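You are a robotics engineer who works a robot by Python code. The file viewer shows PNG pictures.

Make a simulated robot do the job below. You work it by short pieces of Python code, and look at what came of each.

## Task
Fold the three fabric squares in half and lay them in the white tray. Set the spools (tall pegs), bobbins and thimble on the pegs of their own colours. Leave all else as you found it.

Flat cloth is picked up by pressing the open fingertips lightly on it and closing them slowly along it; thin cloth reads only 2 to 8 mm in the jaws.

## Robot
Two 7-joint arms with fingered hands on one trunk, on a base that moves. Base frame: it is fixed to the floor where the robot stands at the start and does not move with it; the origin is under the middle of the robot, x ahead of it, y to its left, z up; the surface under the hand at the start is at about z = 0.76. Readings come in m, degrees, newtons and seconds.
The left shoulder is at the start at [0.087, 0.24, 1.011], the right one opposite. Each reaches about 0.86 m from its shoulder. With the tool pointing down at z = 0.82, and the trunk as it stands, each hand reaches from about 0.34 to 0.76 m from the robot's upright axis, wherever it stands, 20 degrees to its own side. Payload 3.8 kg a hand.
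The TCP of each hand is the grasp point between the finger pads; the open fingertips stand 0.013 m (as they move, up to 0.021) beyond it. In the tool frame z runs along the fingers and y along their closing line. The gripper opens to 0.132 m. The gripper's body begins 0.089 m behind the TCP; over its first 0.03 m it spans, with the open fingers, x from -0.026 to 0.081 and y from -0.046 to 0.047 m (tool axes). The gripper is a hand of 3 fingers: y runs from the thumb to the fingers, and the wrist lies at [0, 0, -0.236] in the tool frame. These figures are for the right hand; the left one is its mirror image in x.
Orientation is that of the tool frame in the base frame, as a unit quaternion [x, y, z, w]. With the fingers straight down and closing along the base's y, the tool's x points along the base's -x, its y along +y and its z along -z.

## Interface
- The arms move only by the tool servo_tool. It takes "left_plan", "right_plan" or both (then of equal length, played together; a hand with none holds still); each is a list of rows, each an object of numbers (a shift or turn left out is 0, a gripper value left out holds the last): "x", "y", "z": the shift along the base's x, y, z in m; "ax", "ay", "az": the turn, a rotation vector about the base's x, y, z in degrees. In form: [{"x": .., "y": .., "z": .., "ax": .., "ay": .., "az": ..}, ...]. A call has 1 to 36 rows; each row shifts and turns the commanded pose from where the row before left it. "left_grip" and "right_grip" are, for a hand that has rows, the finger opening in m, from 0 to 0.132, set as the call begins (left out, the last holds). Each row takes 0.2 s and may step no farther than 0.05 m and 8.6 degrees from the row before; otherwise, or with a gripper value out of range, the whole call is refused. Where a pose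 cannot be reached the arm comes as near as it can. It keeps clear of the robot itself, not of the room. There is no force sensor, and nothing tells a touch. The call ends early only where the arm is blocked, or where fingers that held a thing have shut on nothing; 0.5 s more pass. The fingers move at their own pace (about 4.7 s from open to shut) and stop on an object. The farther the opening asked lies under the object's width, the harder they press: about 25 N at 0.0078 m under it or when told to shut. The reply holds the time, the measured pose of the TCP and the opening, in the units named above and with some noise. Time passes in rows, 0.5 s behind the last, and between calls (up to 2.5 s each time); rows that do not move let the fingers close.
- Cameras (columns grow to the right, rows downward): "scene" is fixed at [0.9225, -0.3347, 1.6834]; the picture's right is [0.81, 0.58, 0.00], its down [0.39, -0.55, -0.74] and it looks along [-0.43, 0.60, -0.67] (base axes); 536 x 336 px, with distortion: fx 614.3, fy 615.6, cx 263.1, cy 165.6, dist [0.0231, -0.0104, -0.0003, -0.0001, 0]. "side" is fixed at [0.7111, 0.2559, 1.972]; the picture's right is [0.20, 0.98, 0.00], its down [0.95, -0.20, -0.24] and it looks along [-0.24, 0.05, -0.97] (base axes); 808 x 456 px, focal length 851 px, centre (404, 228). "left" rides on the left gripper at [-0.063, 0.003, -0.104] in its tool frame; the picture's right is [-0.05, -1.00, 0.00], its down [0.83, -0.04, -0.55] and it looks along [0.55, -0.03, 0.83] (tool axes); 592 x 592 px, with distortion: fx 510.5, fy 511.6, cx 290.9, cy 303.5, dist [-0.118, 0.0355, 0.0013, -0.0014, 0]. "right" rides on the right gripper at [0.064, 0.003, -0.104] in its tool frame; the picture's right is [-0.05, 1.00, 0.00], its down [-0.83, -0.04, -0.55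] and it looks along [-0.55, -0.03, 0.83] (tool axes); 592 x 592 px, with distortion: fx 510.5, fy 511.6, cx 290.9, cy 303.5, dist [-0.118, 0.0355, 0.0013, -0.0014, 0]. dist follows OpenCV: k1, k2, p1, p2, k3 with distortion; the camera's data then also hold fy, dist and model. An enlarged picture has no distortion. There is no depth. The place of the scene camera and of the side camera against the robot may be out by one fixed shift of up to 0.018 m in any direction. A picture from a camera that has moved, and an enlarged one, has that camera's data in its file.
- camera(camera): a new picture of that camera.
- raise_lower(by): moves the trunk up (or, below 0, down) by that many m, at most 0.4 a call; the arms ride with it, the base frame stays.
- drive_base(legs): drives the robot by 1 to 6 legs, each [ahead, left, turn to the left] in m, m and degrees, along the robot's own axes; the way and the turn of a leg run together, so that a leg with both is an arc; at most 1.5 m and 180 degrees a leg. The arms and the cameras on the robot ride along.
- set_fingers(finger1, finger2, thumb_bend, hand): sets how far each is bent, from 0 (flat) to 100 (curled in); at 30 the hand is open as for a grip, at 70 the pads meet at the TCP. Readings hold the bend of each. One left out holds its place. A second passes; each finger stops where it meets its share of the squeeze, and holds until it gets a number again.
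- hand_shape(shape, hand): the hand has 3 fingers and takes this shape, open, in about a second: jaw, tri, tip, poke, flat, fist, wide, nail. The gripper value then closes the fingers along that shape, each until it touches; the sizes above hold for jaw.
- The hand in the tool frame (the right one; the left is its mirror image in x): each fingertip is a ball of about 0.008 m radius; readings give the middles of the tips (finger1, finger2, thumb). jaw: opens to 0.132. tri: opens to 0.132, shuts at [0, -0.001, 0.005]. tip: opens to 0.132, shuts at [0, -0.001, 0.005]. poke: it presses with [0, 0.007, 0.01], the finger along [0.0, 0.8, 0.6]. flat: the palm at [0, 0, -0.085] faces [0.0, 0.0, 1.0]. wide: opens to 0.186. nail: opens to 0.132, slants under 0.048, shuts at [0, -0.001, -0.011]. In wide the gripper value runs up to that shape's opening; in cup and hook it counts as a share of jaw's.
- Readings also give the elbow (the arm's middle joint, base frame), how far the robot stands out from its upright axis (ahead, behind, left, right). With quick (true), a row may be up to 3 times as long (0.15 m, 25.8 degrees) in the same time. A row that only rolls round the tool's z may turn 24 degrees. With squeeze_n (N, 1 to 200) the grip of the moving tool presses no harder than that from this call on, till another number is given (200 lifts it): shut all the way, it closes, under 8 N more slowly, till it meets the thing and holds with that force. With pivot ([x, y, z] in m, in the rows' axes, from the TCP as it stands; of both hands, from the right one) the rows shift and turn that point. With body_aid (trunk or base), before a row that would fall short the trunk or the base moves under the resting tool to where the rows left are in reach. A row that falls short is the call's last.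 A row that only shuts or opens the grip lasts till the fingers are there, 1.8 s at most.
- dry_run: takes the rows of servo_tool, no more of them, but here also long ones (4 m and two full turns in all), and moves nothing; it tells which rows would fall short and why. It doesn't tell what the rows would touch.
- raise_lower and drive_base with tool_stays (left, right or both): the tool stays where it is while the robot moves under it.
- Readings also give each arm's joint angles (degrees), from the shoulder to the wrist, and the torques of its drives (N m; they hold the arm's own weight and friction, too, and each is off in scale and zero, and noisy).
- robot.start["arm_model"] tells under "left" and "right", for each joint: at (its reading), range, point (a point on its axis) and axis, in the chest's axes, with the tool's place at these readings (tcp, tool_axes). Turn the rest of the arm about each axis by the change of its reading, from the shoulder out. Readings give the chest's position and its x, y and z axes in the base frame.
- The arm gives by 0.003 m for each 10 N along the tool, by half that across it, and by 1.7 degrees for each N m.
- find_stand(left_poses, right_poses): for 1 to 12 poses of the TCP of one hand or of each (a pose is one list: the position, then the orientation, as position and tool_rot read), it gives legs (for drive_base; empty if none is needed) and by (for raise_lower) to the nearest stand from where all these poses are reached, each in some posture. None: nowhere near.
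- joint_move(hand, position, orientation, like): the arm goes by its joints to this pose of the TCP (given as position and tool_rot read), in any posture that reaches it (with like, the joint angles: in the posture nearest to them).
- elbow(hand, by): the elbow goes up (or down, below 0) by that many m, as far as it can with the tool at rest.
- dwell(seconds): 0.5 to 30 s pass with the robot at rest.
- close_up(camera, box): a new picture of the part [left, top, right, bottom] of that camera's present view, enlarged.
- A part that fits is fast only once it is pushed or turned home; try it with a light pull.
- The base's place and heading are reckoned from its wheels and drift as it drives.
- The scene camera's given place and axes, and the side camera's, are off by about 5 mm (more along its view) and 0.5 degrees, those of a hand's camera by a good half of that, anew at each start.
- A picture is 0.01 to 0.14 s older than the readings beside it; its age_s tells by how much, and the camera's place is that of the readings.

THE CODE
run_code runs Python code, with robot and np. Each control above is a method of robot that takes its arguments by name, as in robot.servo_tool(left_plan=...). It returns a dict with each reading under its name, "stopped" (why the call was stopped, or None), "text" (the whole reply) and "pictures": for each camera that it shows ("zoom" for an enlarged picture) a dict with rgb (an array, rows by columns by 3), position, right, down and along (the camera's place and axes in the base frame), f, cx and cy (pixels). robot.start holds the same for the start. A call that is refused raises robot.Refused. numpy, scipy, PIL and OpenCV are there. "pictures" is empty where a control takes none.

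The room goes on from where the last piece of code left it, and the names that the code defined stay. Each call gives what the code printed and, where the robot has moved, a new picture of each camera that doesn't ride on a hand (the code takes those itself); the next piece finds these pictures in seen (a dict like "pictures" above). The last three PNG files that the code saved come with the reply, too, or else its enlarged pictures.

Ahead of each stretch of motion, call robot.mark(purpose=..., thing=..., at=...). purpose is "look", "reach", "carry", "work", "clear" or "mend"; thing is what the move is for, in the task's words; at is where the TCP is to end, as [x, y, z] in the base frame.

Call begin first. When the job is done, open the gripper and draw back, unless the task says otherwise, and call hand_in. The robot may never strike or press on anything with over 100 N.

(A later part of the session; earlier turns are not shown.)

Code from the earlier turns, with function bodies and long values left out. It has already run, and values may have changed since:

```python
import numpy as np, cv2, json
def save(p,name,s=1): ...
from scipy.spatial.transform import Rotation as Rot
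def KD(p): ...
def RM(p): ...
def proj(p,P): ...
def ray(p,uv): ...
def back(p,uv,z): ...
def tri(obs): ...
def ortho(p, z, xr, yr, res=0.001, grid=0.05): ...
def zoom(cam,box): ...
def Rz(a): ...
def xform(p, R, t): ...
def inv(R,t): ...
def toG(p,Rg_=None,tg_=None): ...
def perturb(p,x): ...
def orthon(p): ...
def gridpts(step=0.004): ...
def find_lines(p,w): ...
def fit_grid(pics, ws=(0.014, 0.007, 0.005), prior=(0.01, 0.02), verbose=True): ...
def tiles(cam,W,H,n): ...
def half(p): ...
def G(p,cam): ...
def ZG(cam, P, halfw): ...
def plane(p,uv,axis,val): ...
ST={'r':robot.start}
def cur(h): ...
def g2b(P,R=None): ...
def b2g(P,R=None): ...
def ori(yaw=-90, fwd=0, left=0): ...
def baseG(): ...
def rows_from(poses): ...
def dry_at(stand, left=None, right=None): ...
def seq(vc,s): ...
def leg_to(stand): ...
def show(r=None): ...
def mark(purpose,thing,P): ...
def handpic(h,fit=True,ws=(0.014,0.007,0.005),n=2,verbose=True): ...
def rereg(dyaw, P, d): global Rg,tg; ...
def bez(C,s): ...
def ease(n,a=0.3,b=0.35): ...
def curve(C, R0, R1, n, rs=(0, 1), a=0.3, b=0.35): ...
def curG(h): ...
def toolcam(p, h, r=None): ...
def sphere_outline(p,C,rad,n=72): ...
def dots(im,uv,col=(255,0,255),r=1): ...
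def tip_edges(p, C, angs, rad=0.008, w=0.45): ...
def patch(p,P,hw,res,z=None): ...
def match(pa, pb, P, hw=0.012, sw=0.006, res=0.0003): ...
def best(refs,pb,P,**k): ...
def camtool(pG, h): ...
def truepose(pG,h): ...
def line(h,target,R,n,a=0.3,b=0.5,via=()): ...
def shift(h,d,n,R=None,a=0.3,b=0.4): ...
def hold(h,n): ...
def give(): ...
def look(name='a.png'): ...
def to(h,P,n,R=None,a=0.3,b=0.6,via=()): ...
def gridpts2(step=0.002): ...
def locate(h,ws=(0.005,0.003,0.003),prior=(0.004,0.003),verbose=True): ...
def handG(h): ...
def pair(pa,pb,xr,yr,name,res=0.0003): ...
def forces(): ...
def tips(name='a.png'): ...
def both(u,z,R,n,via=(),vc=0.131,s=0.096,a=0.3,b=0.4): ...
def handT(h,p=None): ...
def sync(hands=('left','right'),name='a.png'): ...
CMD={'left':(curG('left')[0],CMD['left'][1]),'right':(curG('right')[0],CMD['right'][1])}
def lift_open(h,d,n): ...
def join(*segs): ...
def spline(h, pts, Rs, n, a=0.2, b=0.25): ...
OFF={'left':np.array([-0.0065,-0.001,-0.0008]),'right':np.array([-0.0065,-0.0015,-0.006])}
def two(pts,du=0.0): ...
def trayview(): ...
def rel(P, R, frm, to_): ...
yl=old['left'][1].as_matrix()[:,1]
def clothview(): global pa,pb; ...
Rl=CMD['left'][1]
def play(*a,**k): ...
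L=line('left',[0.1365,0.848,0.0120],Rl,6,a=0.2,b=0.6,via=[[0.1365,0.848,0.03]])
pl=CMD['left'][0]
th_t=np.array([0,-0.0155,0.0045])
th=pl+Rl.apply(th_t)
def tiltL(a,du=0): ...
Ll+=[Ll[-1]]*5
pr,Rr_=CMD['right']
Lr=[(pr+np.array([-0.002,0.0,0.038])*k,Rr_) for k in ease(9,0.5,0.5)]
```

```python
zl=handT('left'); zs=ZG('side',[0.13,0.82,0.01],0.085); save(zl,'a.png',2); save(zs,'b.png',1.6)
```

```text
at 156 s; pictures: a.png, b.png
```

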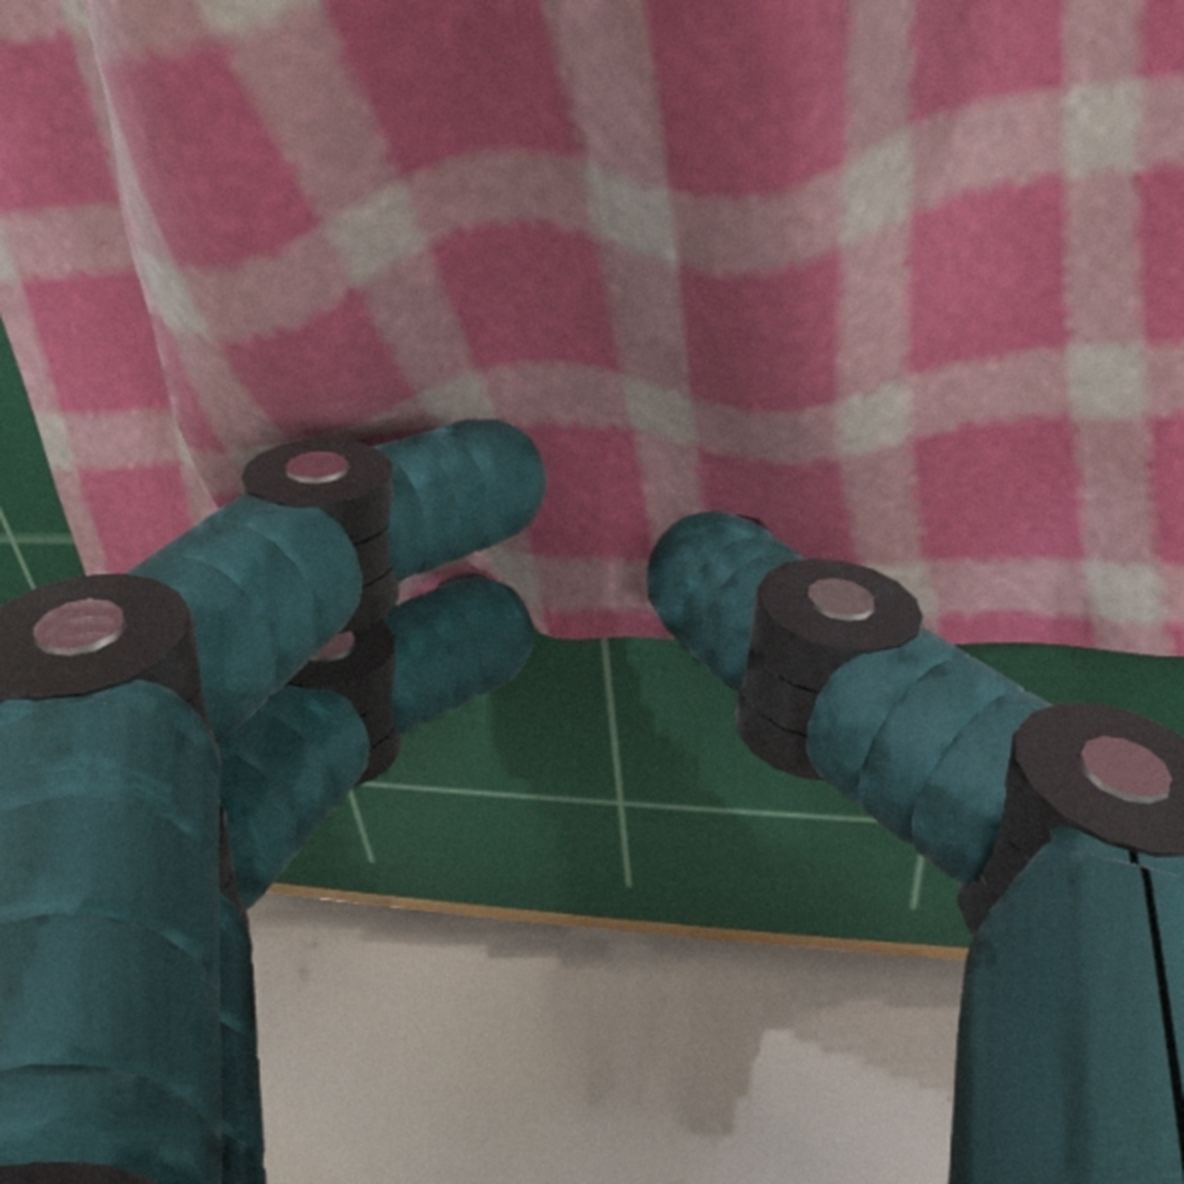

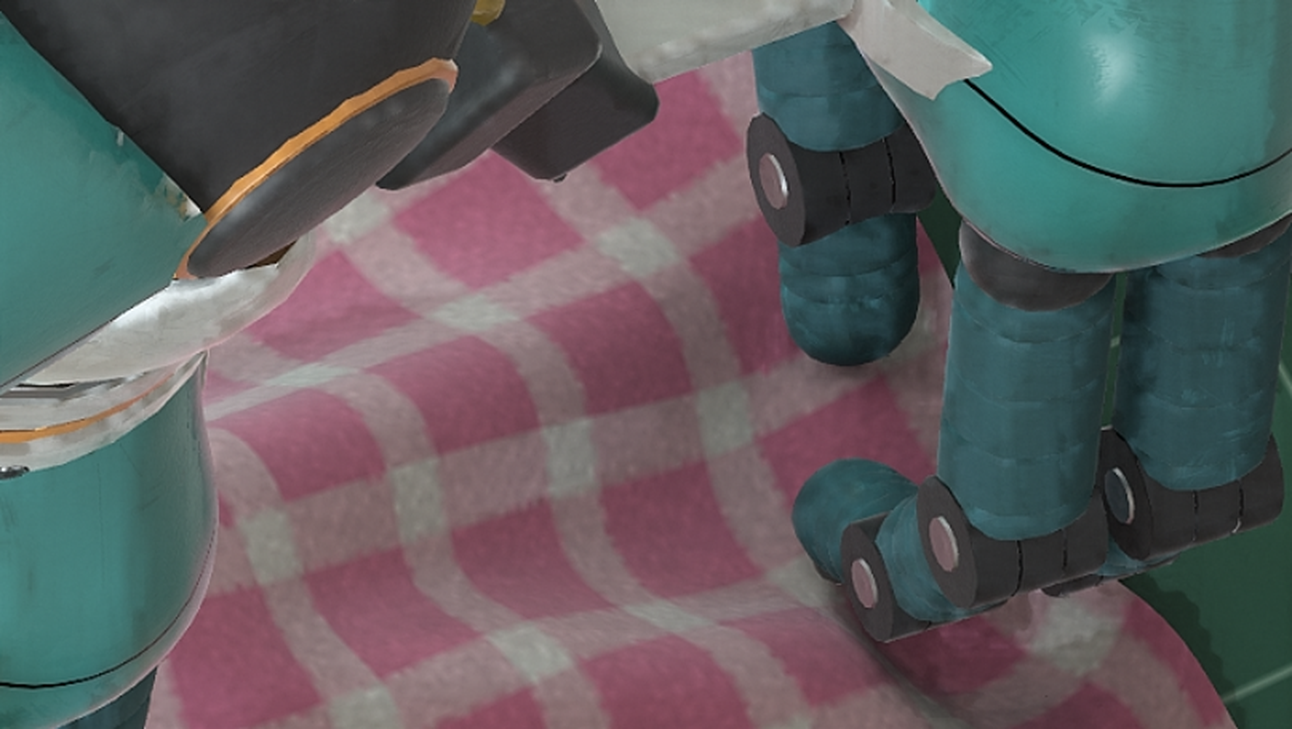

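```python
for nm,a,b in [('.109 s2',(640,245),(872,418)),('.139 s2',(722,420),(660,410)),('.169 s2',(790,588),(460,395)),('.079 s3',(350,215),(1103,125)),('.109 s3',(478,315),(877,185)),('.139 s3',(566,455),(632,210)),('.169 s3',(660,612),(378,232))]:
    X,e=tri([(zs,np.array(a)/1.6),(zl,np.array(b)/2)]); print(nm,X.round(4),np.round(e,4))
print(back(zl,np.array([[600,638],[900,640],[1130,650]])/2,0.001).round(4))
```

```text
.109 s2 [0.1124 0.8285 0.005 ] [0.0005 0.0005]
.139 s2 [0.1382 0.8276 0.0032] [0.0001 0.0001]
.169 s2 [0.163  0.8238 0.0054] [0.0001 0.0001]
.079 s3 [0.0922 0.7951 0.0076] [0.0007 0.0007]
.109 s3 [0.1147 0.7984 0.0195] [0.0008 0.0008]
.139 s3 [0.1372 0.7994 0.0202] [0.0005 0.0005]
.169 s3 [0.1621 0.7991 0.0232] [0.0003 0.0003]
[[0.1496 0.8646 0.001 ]
 [0.1066 0.8635 0.001 ]
 [0.0753 0.8641 0.001 ]]
at 156 s; pictures: none, as the robot has not moved
```

```python
mark('work','pink fabric square',[0.134,0.833,0.012])
Rl=ori(-97,0.0,0.6)
L=spline('left',[[0.141,0.846,0.026],[0.135,0.838,0.029],[0.1335,0.833,0.022],[0.1335,0.833,0.0118]],[(0.6,Rl)],9,a=0.2,b=0.4)
play(L,None,dry=True); play(L,None,lg=0.046); print(give()); clothview(); save(ZG('scene',[0.13,0.78,0.03],0.16),'c.png',2)
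```

```text
left 9 max step 0.006 2.65
every row is in reach
left fingertips at the last pose, as now bent (base frame): [[0.371, 0.675, 0.767], [0.369, 0.699, 0.767], [0.34, 0.684, 0.769]]
t 157.6 stopped None base [-0.276  0.262 35.6  ]
left G [0.1424 0.8342 0.0157] z [ 0.002  0.014 -1.   ] y [ 0.993 -0.121  0.001] open 0.0467 bend [56.0, 56.0, 56.0] elbowG [-0.153  0.78   0.254] q [108.6, 50.5, -68.7, 57.9, 85.9, -89.7, -11.2]
right G [0.142  0.6652 0.098 ] z [ 0.005  0.007 -1.   ] y [0.998 0.07  0.005] open 0.0006 bend [71.0, 70.0, 72.0] elbowG [0.15  0.365 0.35 ] q [135.6, 21.9, -91.8, 56.6, 110.3, -84.8, 93.1]
{'left': array([1.41, 0.02, 1.91]), 'right': array([ 0.54,  0.5 , -0.99])}
at 158 s; pictures: scene, side, a.png, b.png, c.png
```

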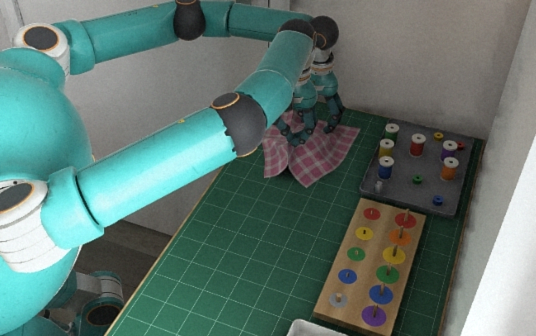

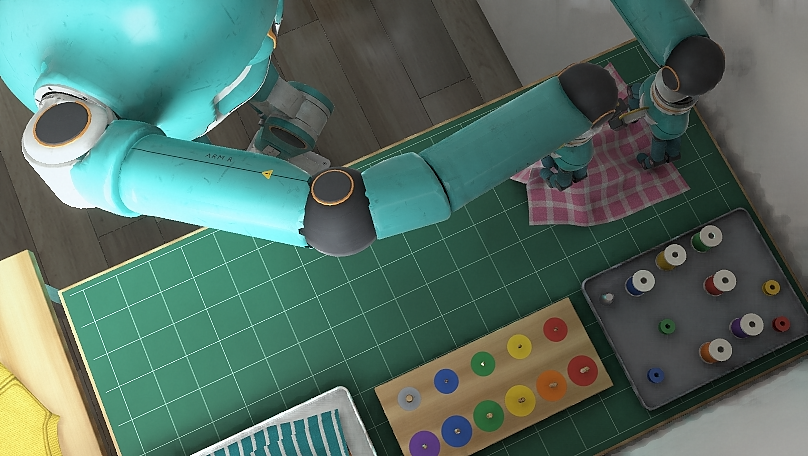

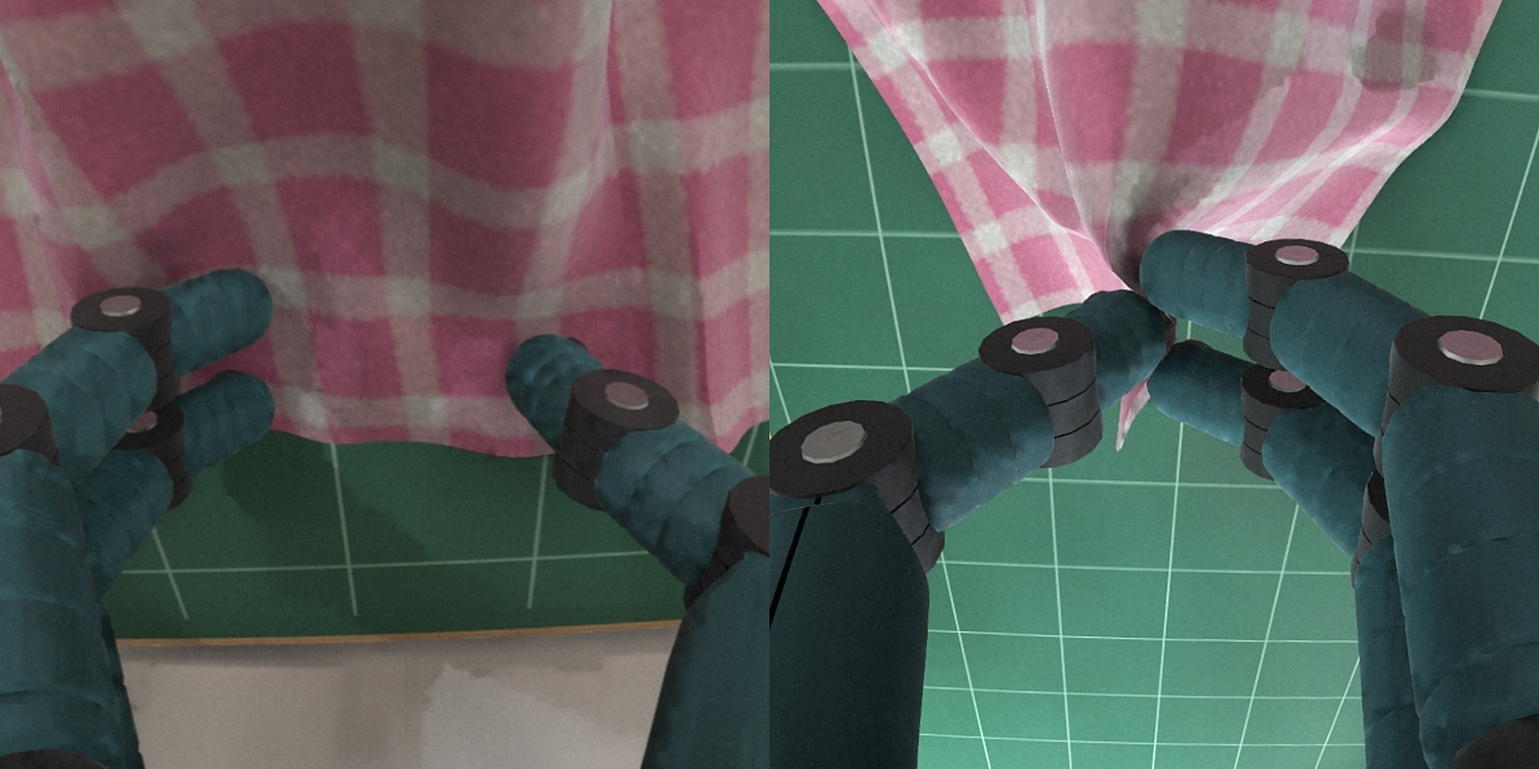

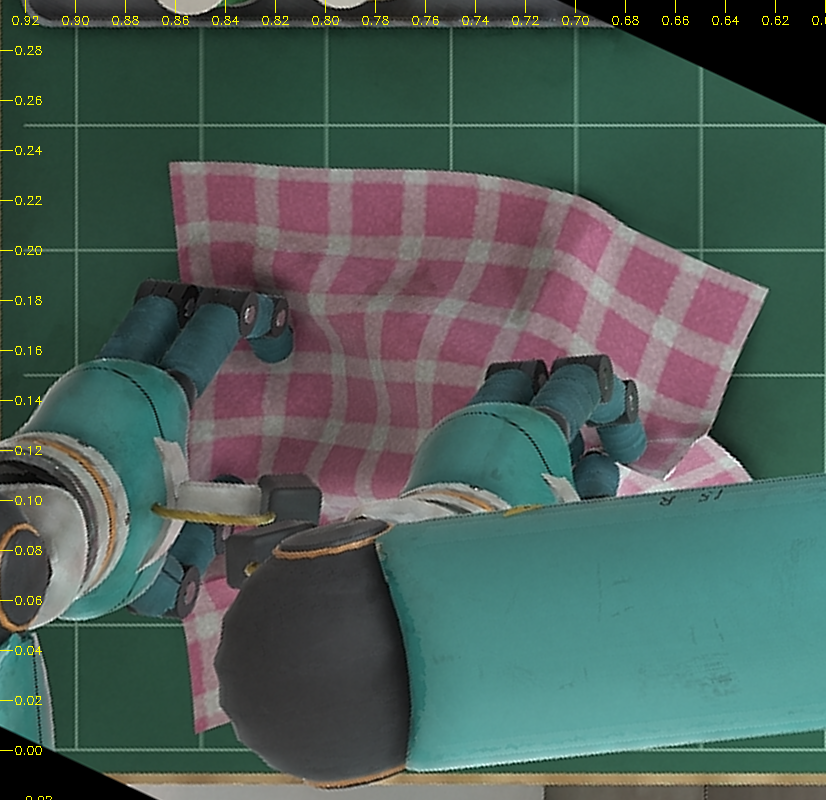

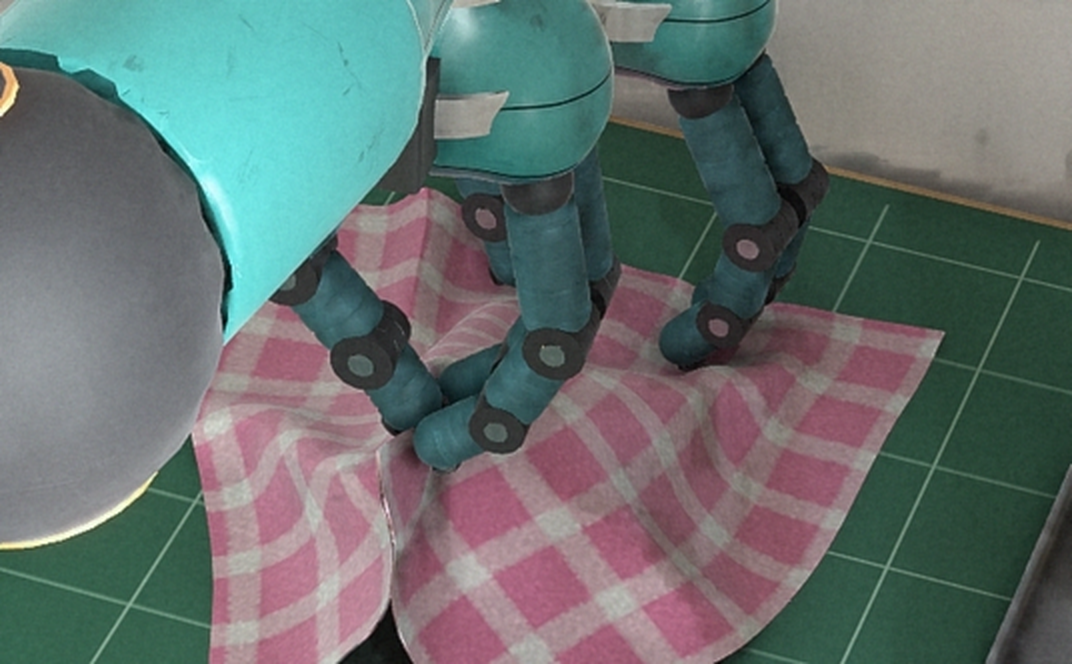

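```python
pl=CMD['left'][0]; yl=Rl.as_matrix()[:,1]
play([(pl+yl*0.0105*k-[0,0,0.0003*min(1,5*k)],Rl) for k in (0,0.2,0.42,0.64,0.86,1,1)],None,lg=0.026,squeeze_n=7.5); print(give())
clothview(); save(zoom('left',[190,130,470,410]),'c.png',1.4)
```

```text
t 159.3 stopped None base [-0.276  0.262 35.6  ]
left G [0.1531 0.8328 0.0151] z [ 0.007  0.015 -1.   ] y [ 0.993 -0.121  0.005] open 0.0241 bend [65.0, 63.0, 64.0] elbowG [-0.142  0.773  0.253] q [109.3, 48.2, -68.7, 54.3, 85.5, -89.5, -12.4]
right G [0.1421 0.6651 0.098 ] z [ 0.005  0.007 -1.   ] y [0.998 0.07  0.005] open 0.0006 bend [71.0, 70.0, 72.0] elbowG [0.15  0.365 0.35 ] q [135.6, 21.9, -91.8, 56.6, 110.3, -84.8, 93.1]
{'left': array([ 1.73, -0.14,  1.63]), 'right': array([ 0.61,  0.38, -0.99])}
at 159 s; pictures: scene, side, a.png, b.png, c.png
```

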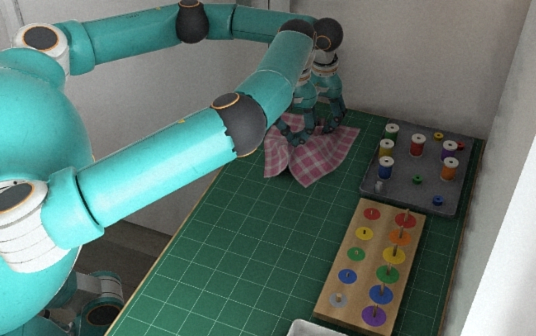

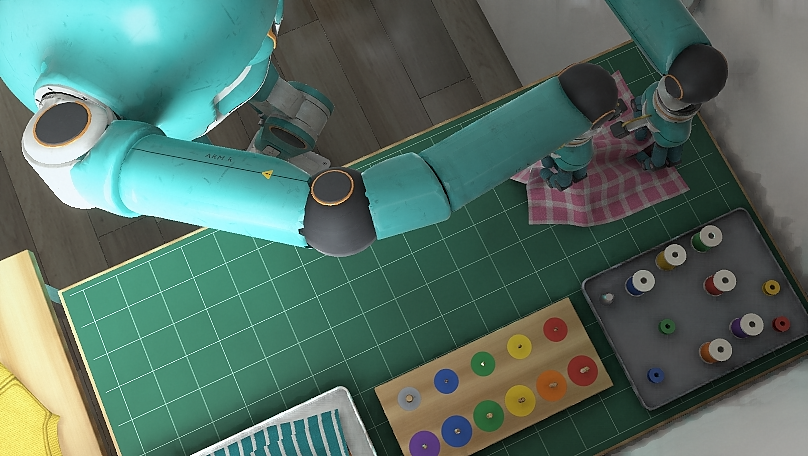

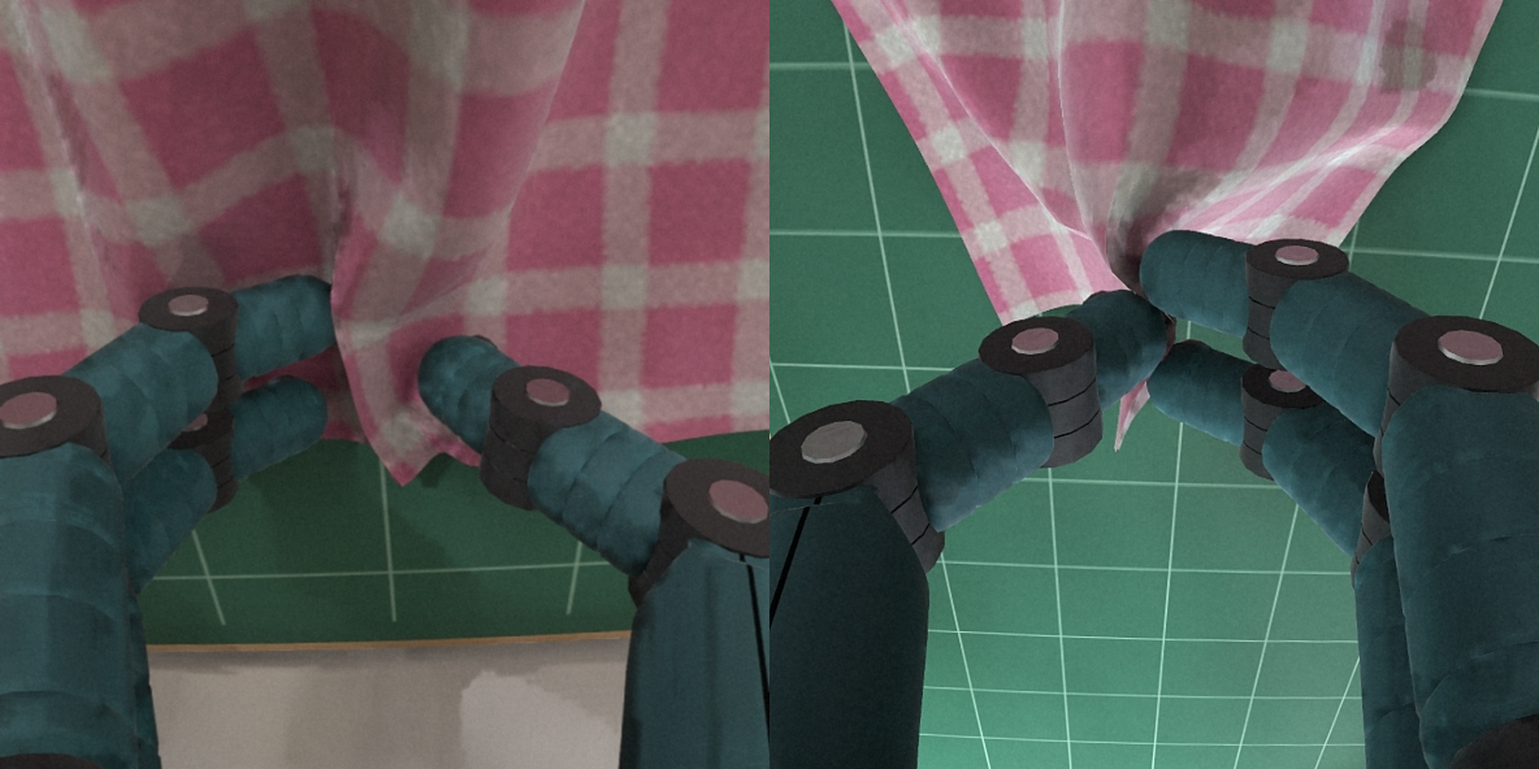

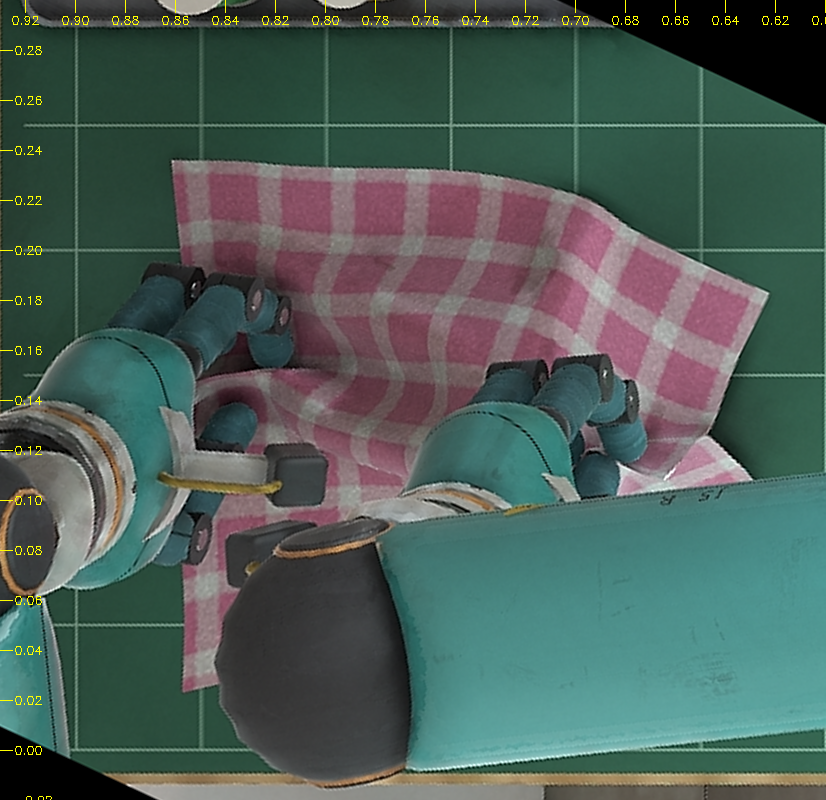

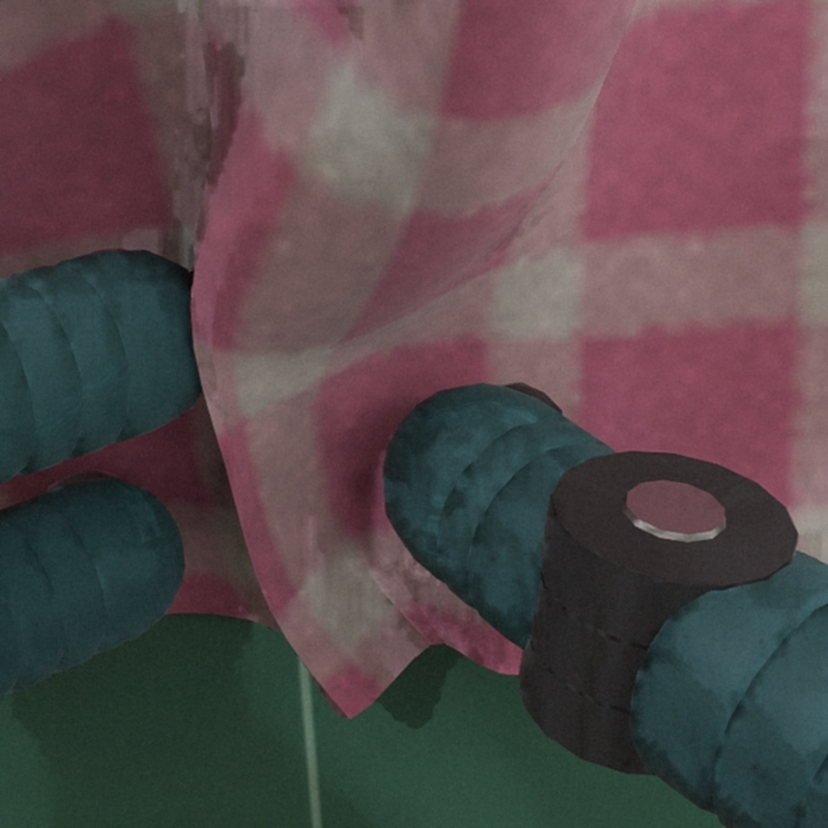

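```python
pl=CMD['left'][0]
play([(pl-yl*a+[0,0,b],Rl) for a,b in ((0,0),(0.001,0),(0.002,0.0002),(0.003,0.0006),(0.003,0.0011),(0.003,0.0016),(0.003,0.0018),(0.003,0.0018))],None,lg=0.002,squeeze_n=8); print(give())
tips()
```

```text
t 161.2 stopped None base [-0.276  0.262 35.6  ]
left G [0.1484 0.8338 0.0154] z [ 0.002  0.014 -1.   ] y [ 0.993 -0.121  0.001] open 0.0086 bend [69.0, 69.0, 69.0] elbowG [-0.146  0.774  0.254] q [109.1, 48.9, -68.6, 55.3, 85.6, -89.9, -12.1]
right G [0.1421 0.6654 0.0979] z [ 0.005  0.007 -1.   ] y [0.998 0.07  0.005] open 0.0006 bend [71.0, 70.0, 72.0] elbowG [0.15  0.365 0.35 ] q [135.6, 21.9, -91.8, 56.5, 110.3, -84.8, 93.1]
{'left': array([0.02, 0.52, 0.12]), 'right': array([ 0.68,  0.68, -1.09])}
at 162 s; pictures: scene, side, a.png
```

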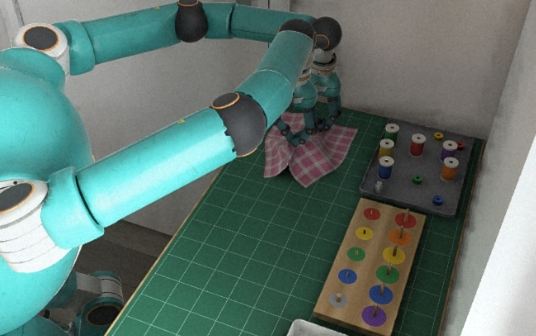

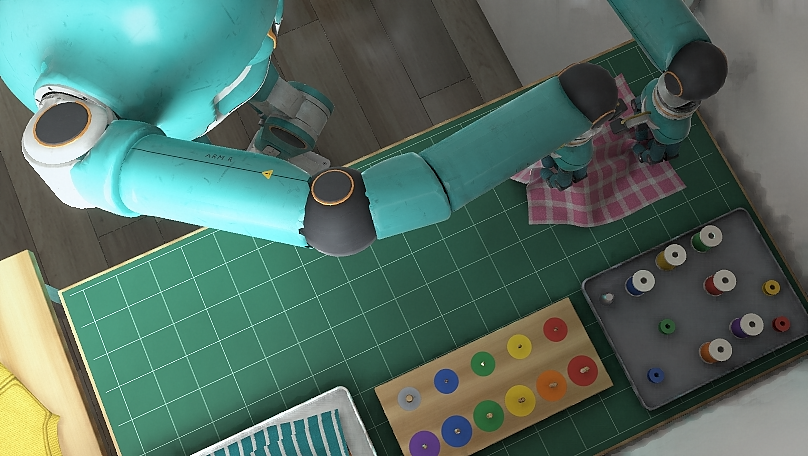

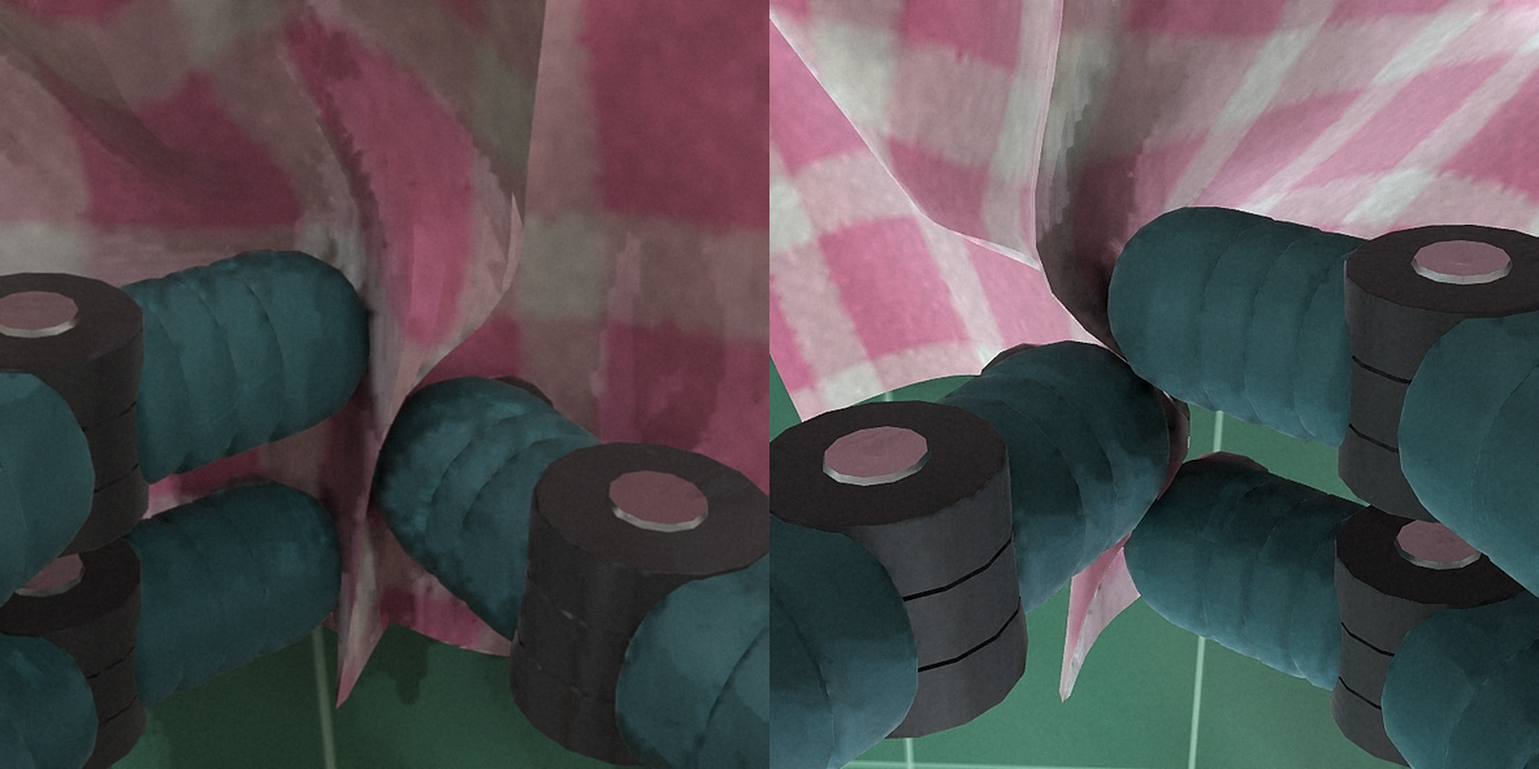

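```python
P=curG('right')[0]+OFF['right']
save(ZG('scene',P,0.075),'a.png',2); save(zoom('right',[240,190,360,310]),'b.png',1.4)
print(ST['r']['right_fingertips'],ST['r']['left_fingertips'])
```

```text
[[0.0121, 0.0072, 0.0042], [-0.0112, 0.0074, 0.0048], [0.0001, -0.0052, 0.0025]] [[-0.0121, 0.01, 0.003], [0.0126, 0.0106, 0.0039], [0.0001, -0.0075, 0.0018]]
at 162 s; pictures: a.png, b.png
```

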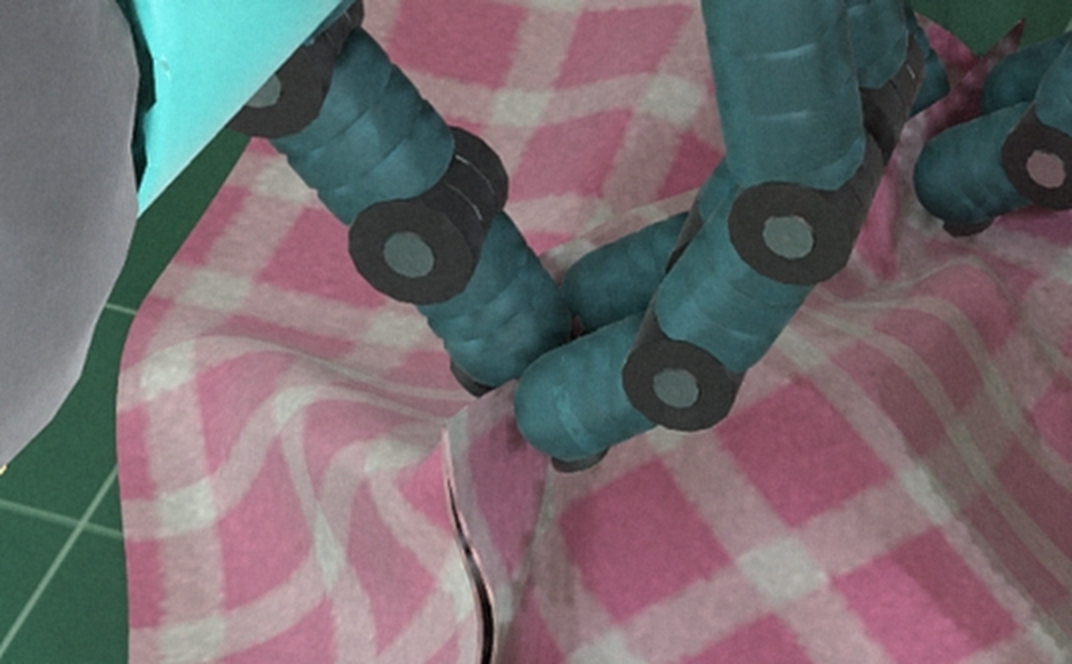

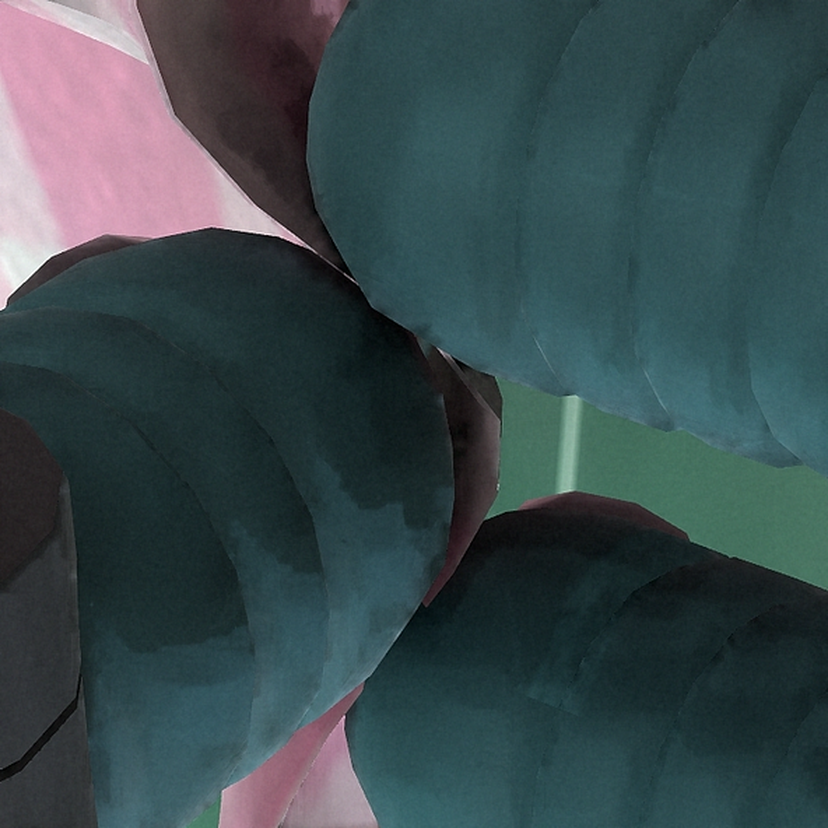

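```python
mark('carry','pink fabric square',[0.41,0.131,0.04])
PL0=CMD['left'][0]+OFF['left']; PR0=CMD['right'][0]+OFF['right']; print(PL0,PR0)
from scipy.interpolate import PchipInterpolator
from scipy.spatial.transform import Slerp
kt=[0,4,9,13,18]
KL=np.array([PL0,[0.140,0.839,0.036],[0.137,0.849,0.090],[0.134,0.846,0.135],[0.130,0.825,0.175]])
KR=np.array([PR0,[0.134,0.6625,0.095],[0.135,0.659,0.112],[0.138,0.6535,0.140],[0.146,0.632,0.175]])
def keyed(h,K,kt,R1,n=None):
    f=PchipInterpolator([-2]+list(kt)+[kt[-1]+2],np.vstack([K[0],K,K[-1]])); sl=Slerp([0,1],Rot.concatenate([CMD[h][1],R1]))
    e=ease(kt[-1],0.5,0.3); return [(f(i)-OFF[h],sl(e[i])) for i in range(kt[-1]+1)]
Ll=keyed('left',KL,kt,ori(-88,0,0.6)); Lr=keyed('right',KR,kt,ori(-84,0.4,0.45))
print([round(float(np.linalg.norm(a[0]+OFF['left']-b[0]-OFF['right'])),3) for a,b in zip(Ll,Lr)])
play(Ll,Lr,dry=True); play(Ll,Lr); print(give()); look()
save(ZG('scene',[0.135,0.73,0.10],0.24),'b.png',2)
```

```text
[0.1409 0.8321 0.0133] [0.134  0.663  0.0916]
[0.186, 0.186, 0.186, 0.186, 0.186, 0.187, 0.188, 0.189, 0.191, 0.191, 0.191, 0.192, 0.192, 0.193, 0.193, 0.193, 0.194, 0.194, 0.194]
left 18 max step 0.0121 0.7
right 18 max step 0.0109 0.16
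every row is in reach
left fingertips at the last pose, as now bent (base frame): [[0.364, 0.667, 0.931], [0.359, 0.691, 0.931], [0.345, 0.675, 0.933]]
right fingertips at the last pose, as now bent (base frame): [[0.412, 0.506, 0.936], [0.42, 0.483, 0.935], [0.405, 0.491, 0.937]]
t 165.8 stopped None base [-0.276  0.262 35.6  ]
left G [0.1376 0.8261 0.1762] z [ 0.003  0.013 -1.   ] y [0.999 0.035 0.003] open 0.0016 bend [70.0, 70.0, 72.0] elbowG [-0.146  0.768  0.334] q [123.7, 52.0, -66.8, 53.9, 90.2, -105.1, -3.2]
right G [0.1542 0.6343 0.181 ] z [ 0.002  0.007 -1.   ] y [0.995 0.104 0.003] open 0.0005 bend [71.0, 70.0, 72.0] elbowG [0.163 0.335 0.394] q [141.5, 29.1, -88.4, 61.1, 113.1, -91.9, 91.0]
{'left': array([ 0.17, -0.05, -0.79]), 'right': array([ 0.77,  0.55, -1.39])}
at 166 s; pictures: scene, side, a.png, b.png
```

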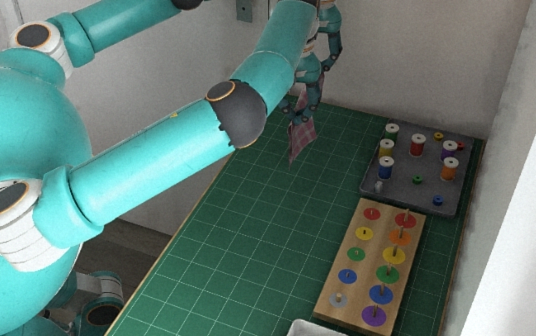

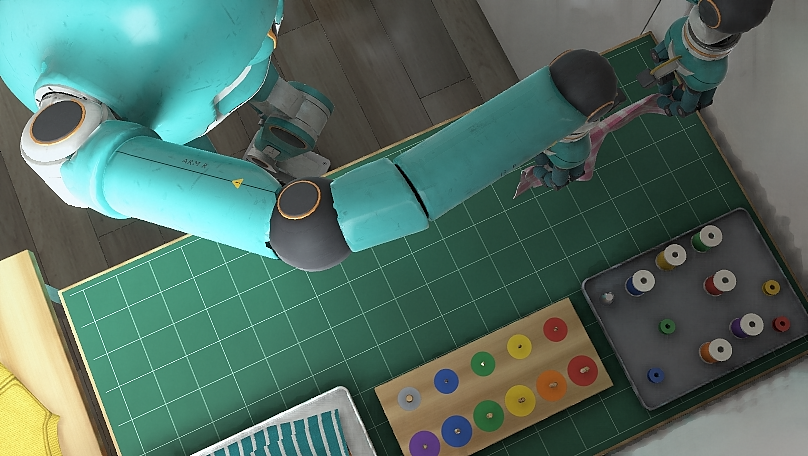

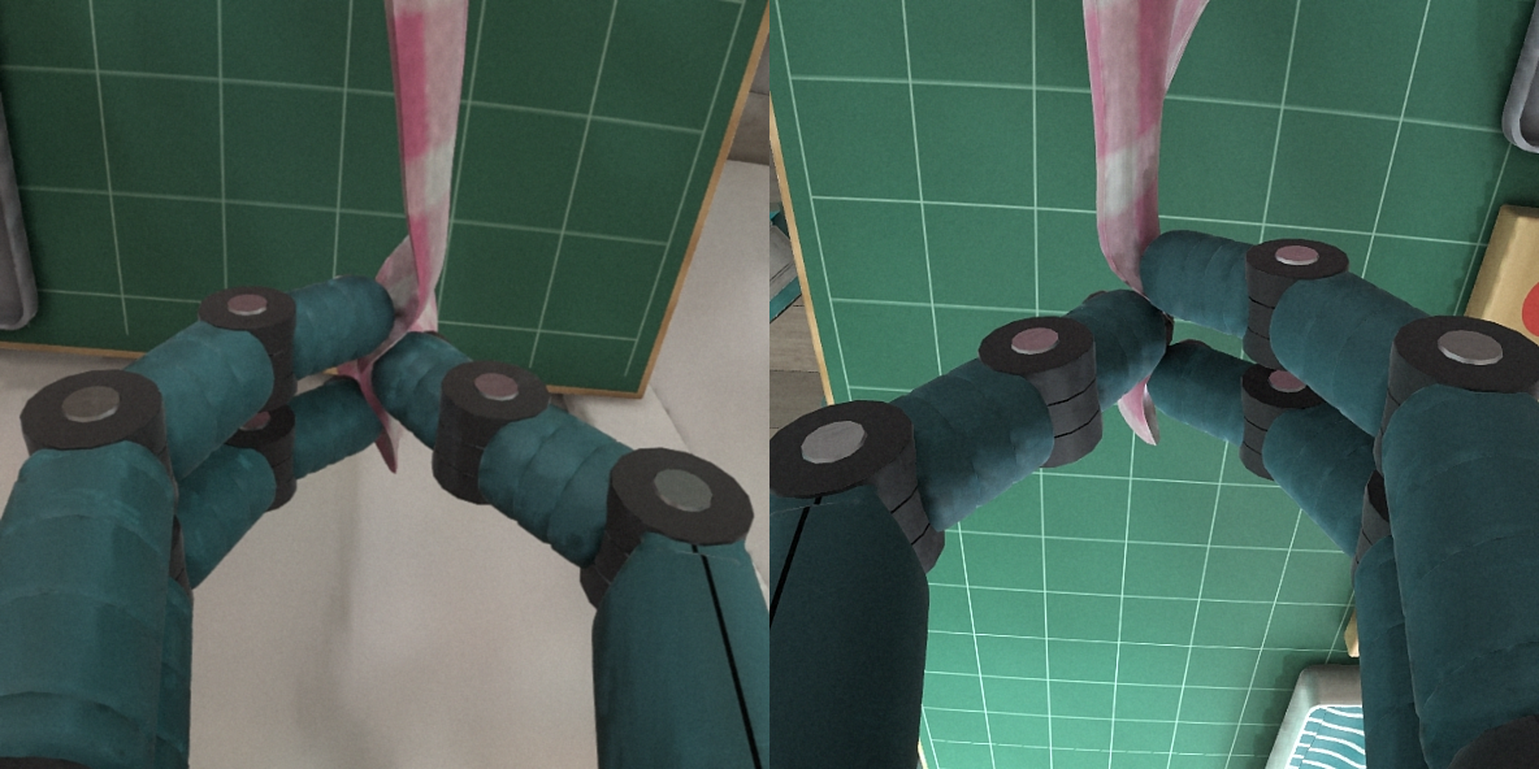

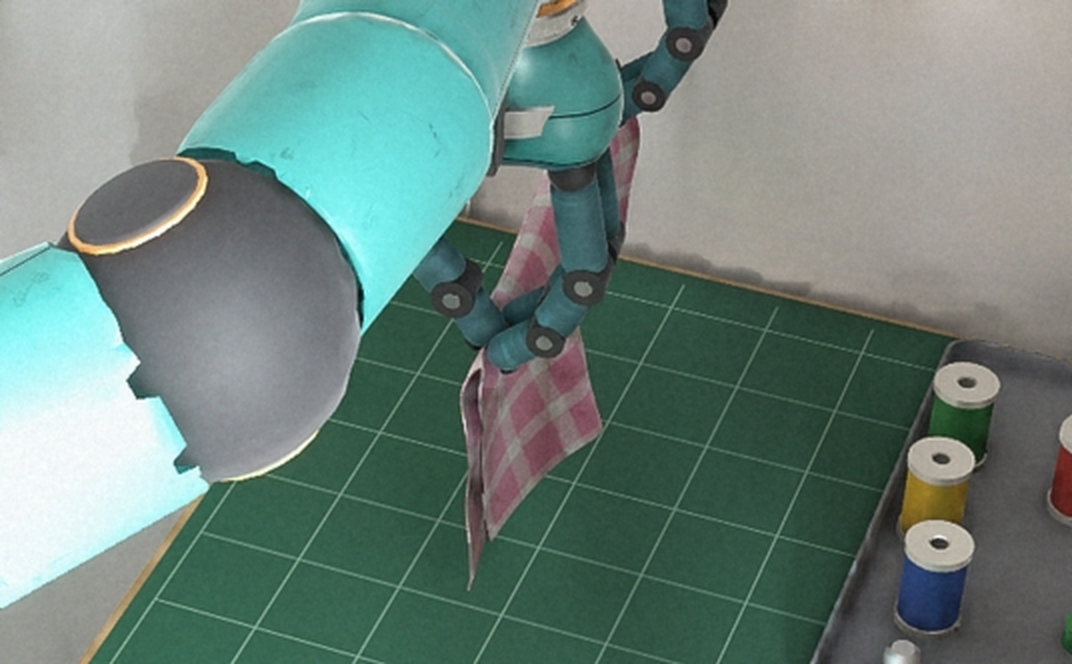

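```python
zs=ZG('side',[0.135,0.72,0.10],0.16); save(zs,'a.png',1.6)
zc=ZG('scene',[0.14,0.66,0.10],0.13); save(zc,'b.png',2.2)
```

```text
at 166 s; pictures: a.png, b.png
```

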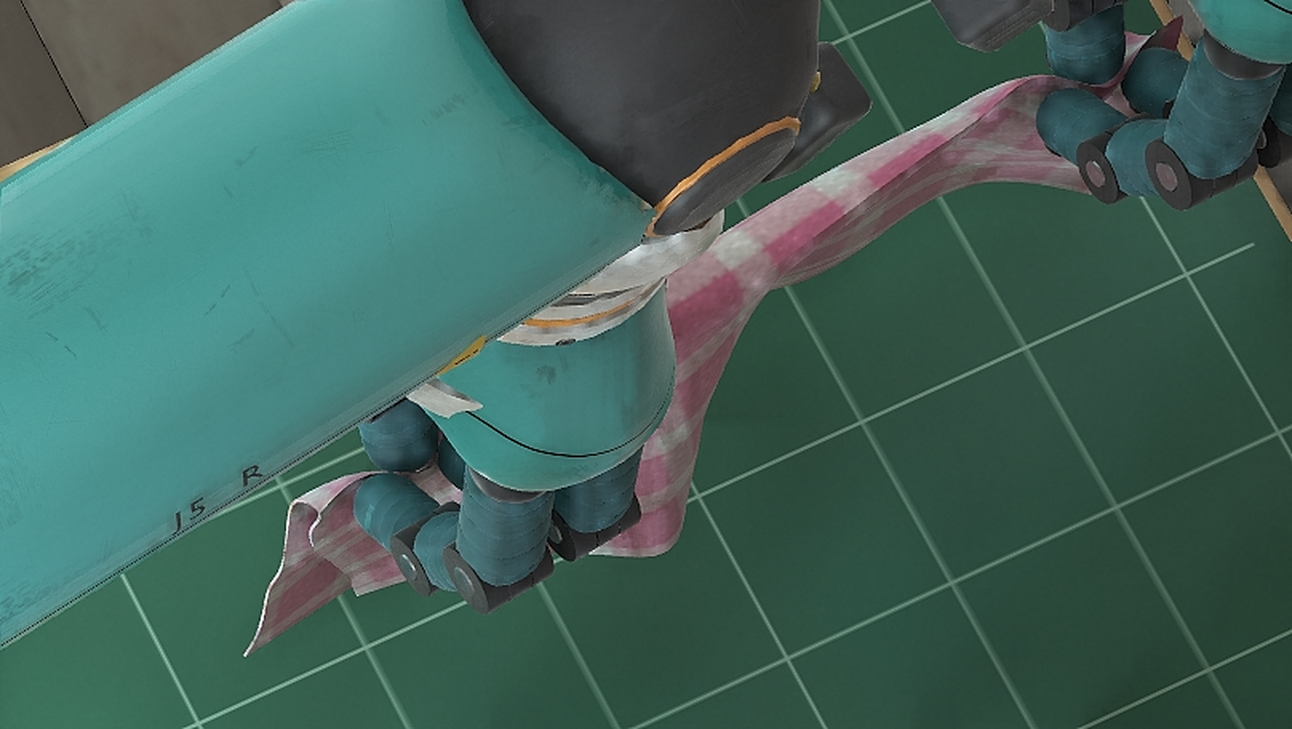

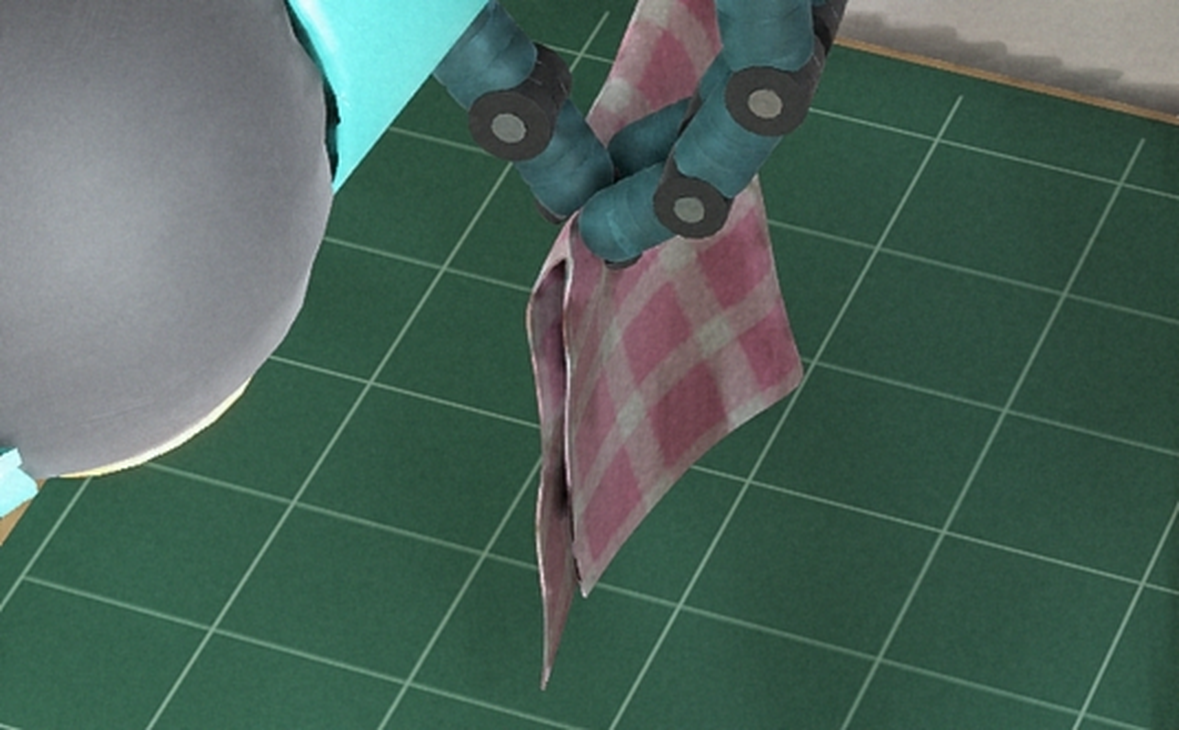

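```python
for nm,a,b in [('near corner',(245,656),(544,688)),('far corner',(358,595),(584,596)),('wave',(670,552),(801,380)),('crest end',(303,503),(566,258))]:
    X,e=tri([(zs,np.array(a)/1.6),(zc,np.array(b)/2.2)]); print(nm,X.round(4),np.round(e,4))
print(curG('left')[0]+OFF['left'],curG('right')[0]+OFF['right'])
```

```text
near corner [0.1493 0.6074 0.0514] [0.0001 0.0001]
far corner [0.1465 0.6412 0.05  ] [0.0002 0.0002]
wave [0.1729 0.7132 0.0668] [0.0004 0.0004]
crest end [0.1495 0.6066 0.1737] [0.0018 0.0018]
[0.1302 0.8249 0.1742] [0.1468 0.6326 0.1736]
at 166 s; pictures: none, as the robot has not moved
```

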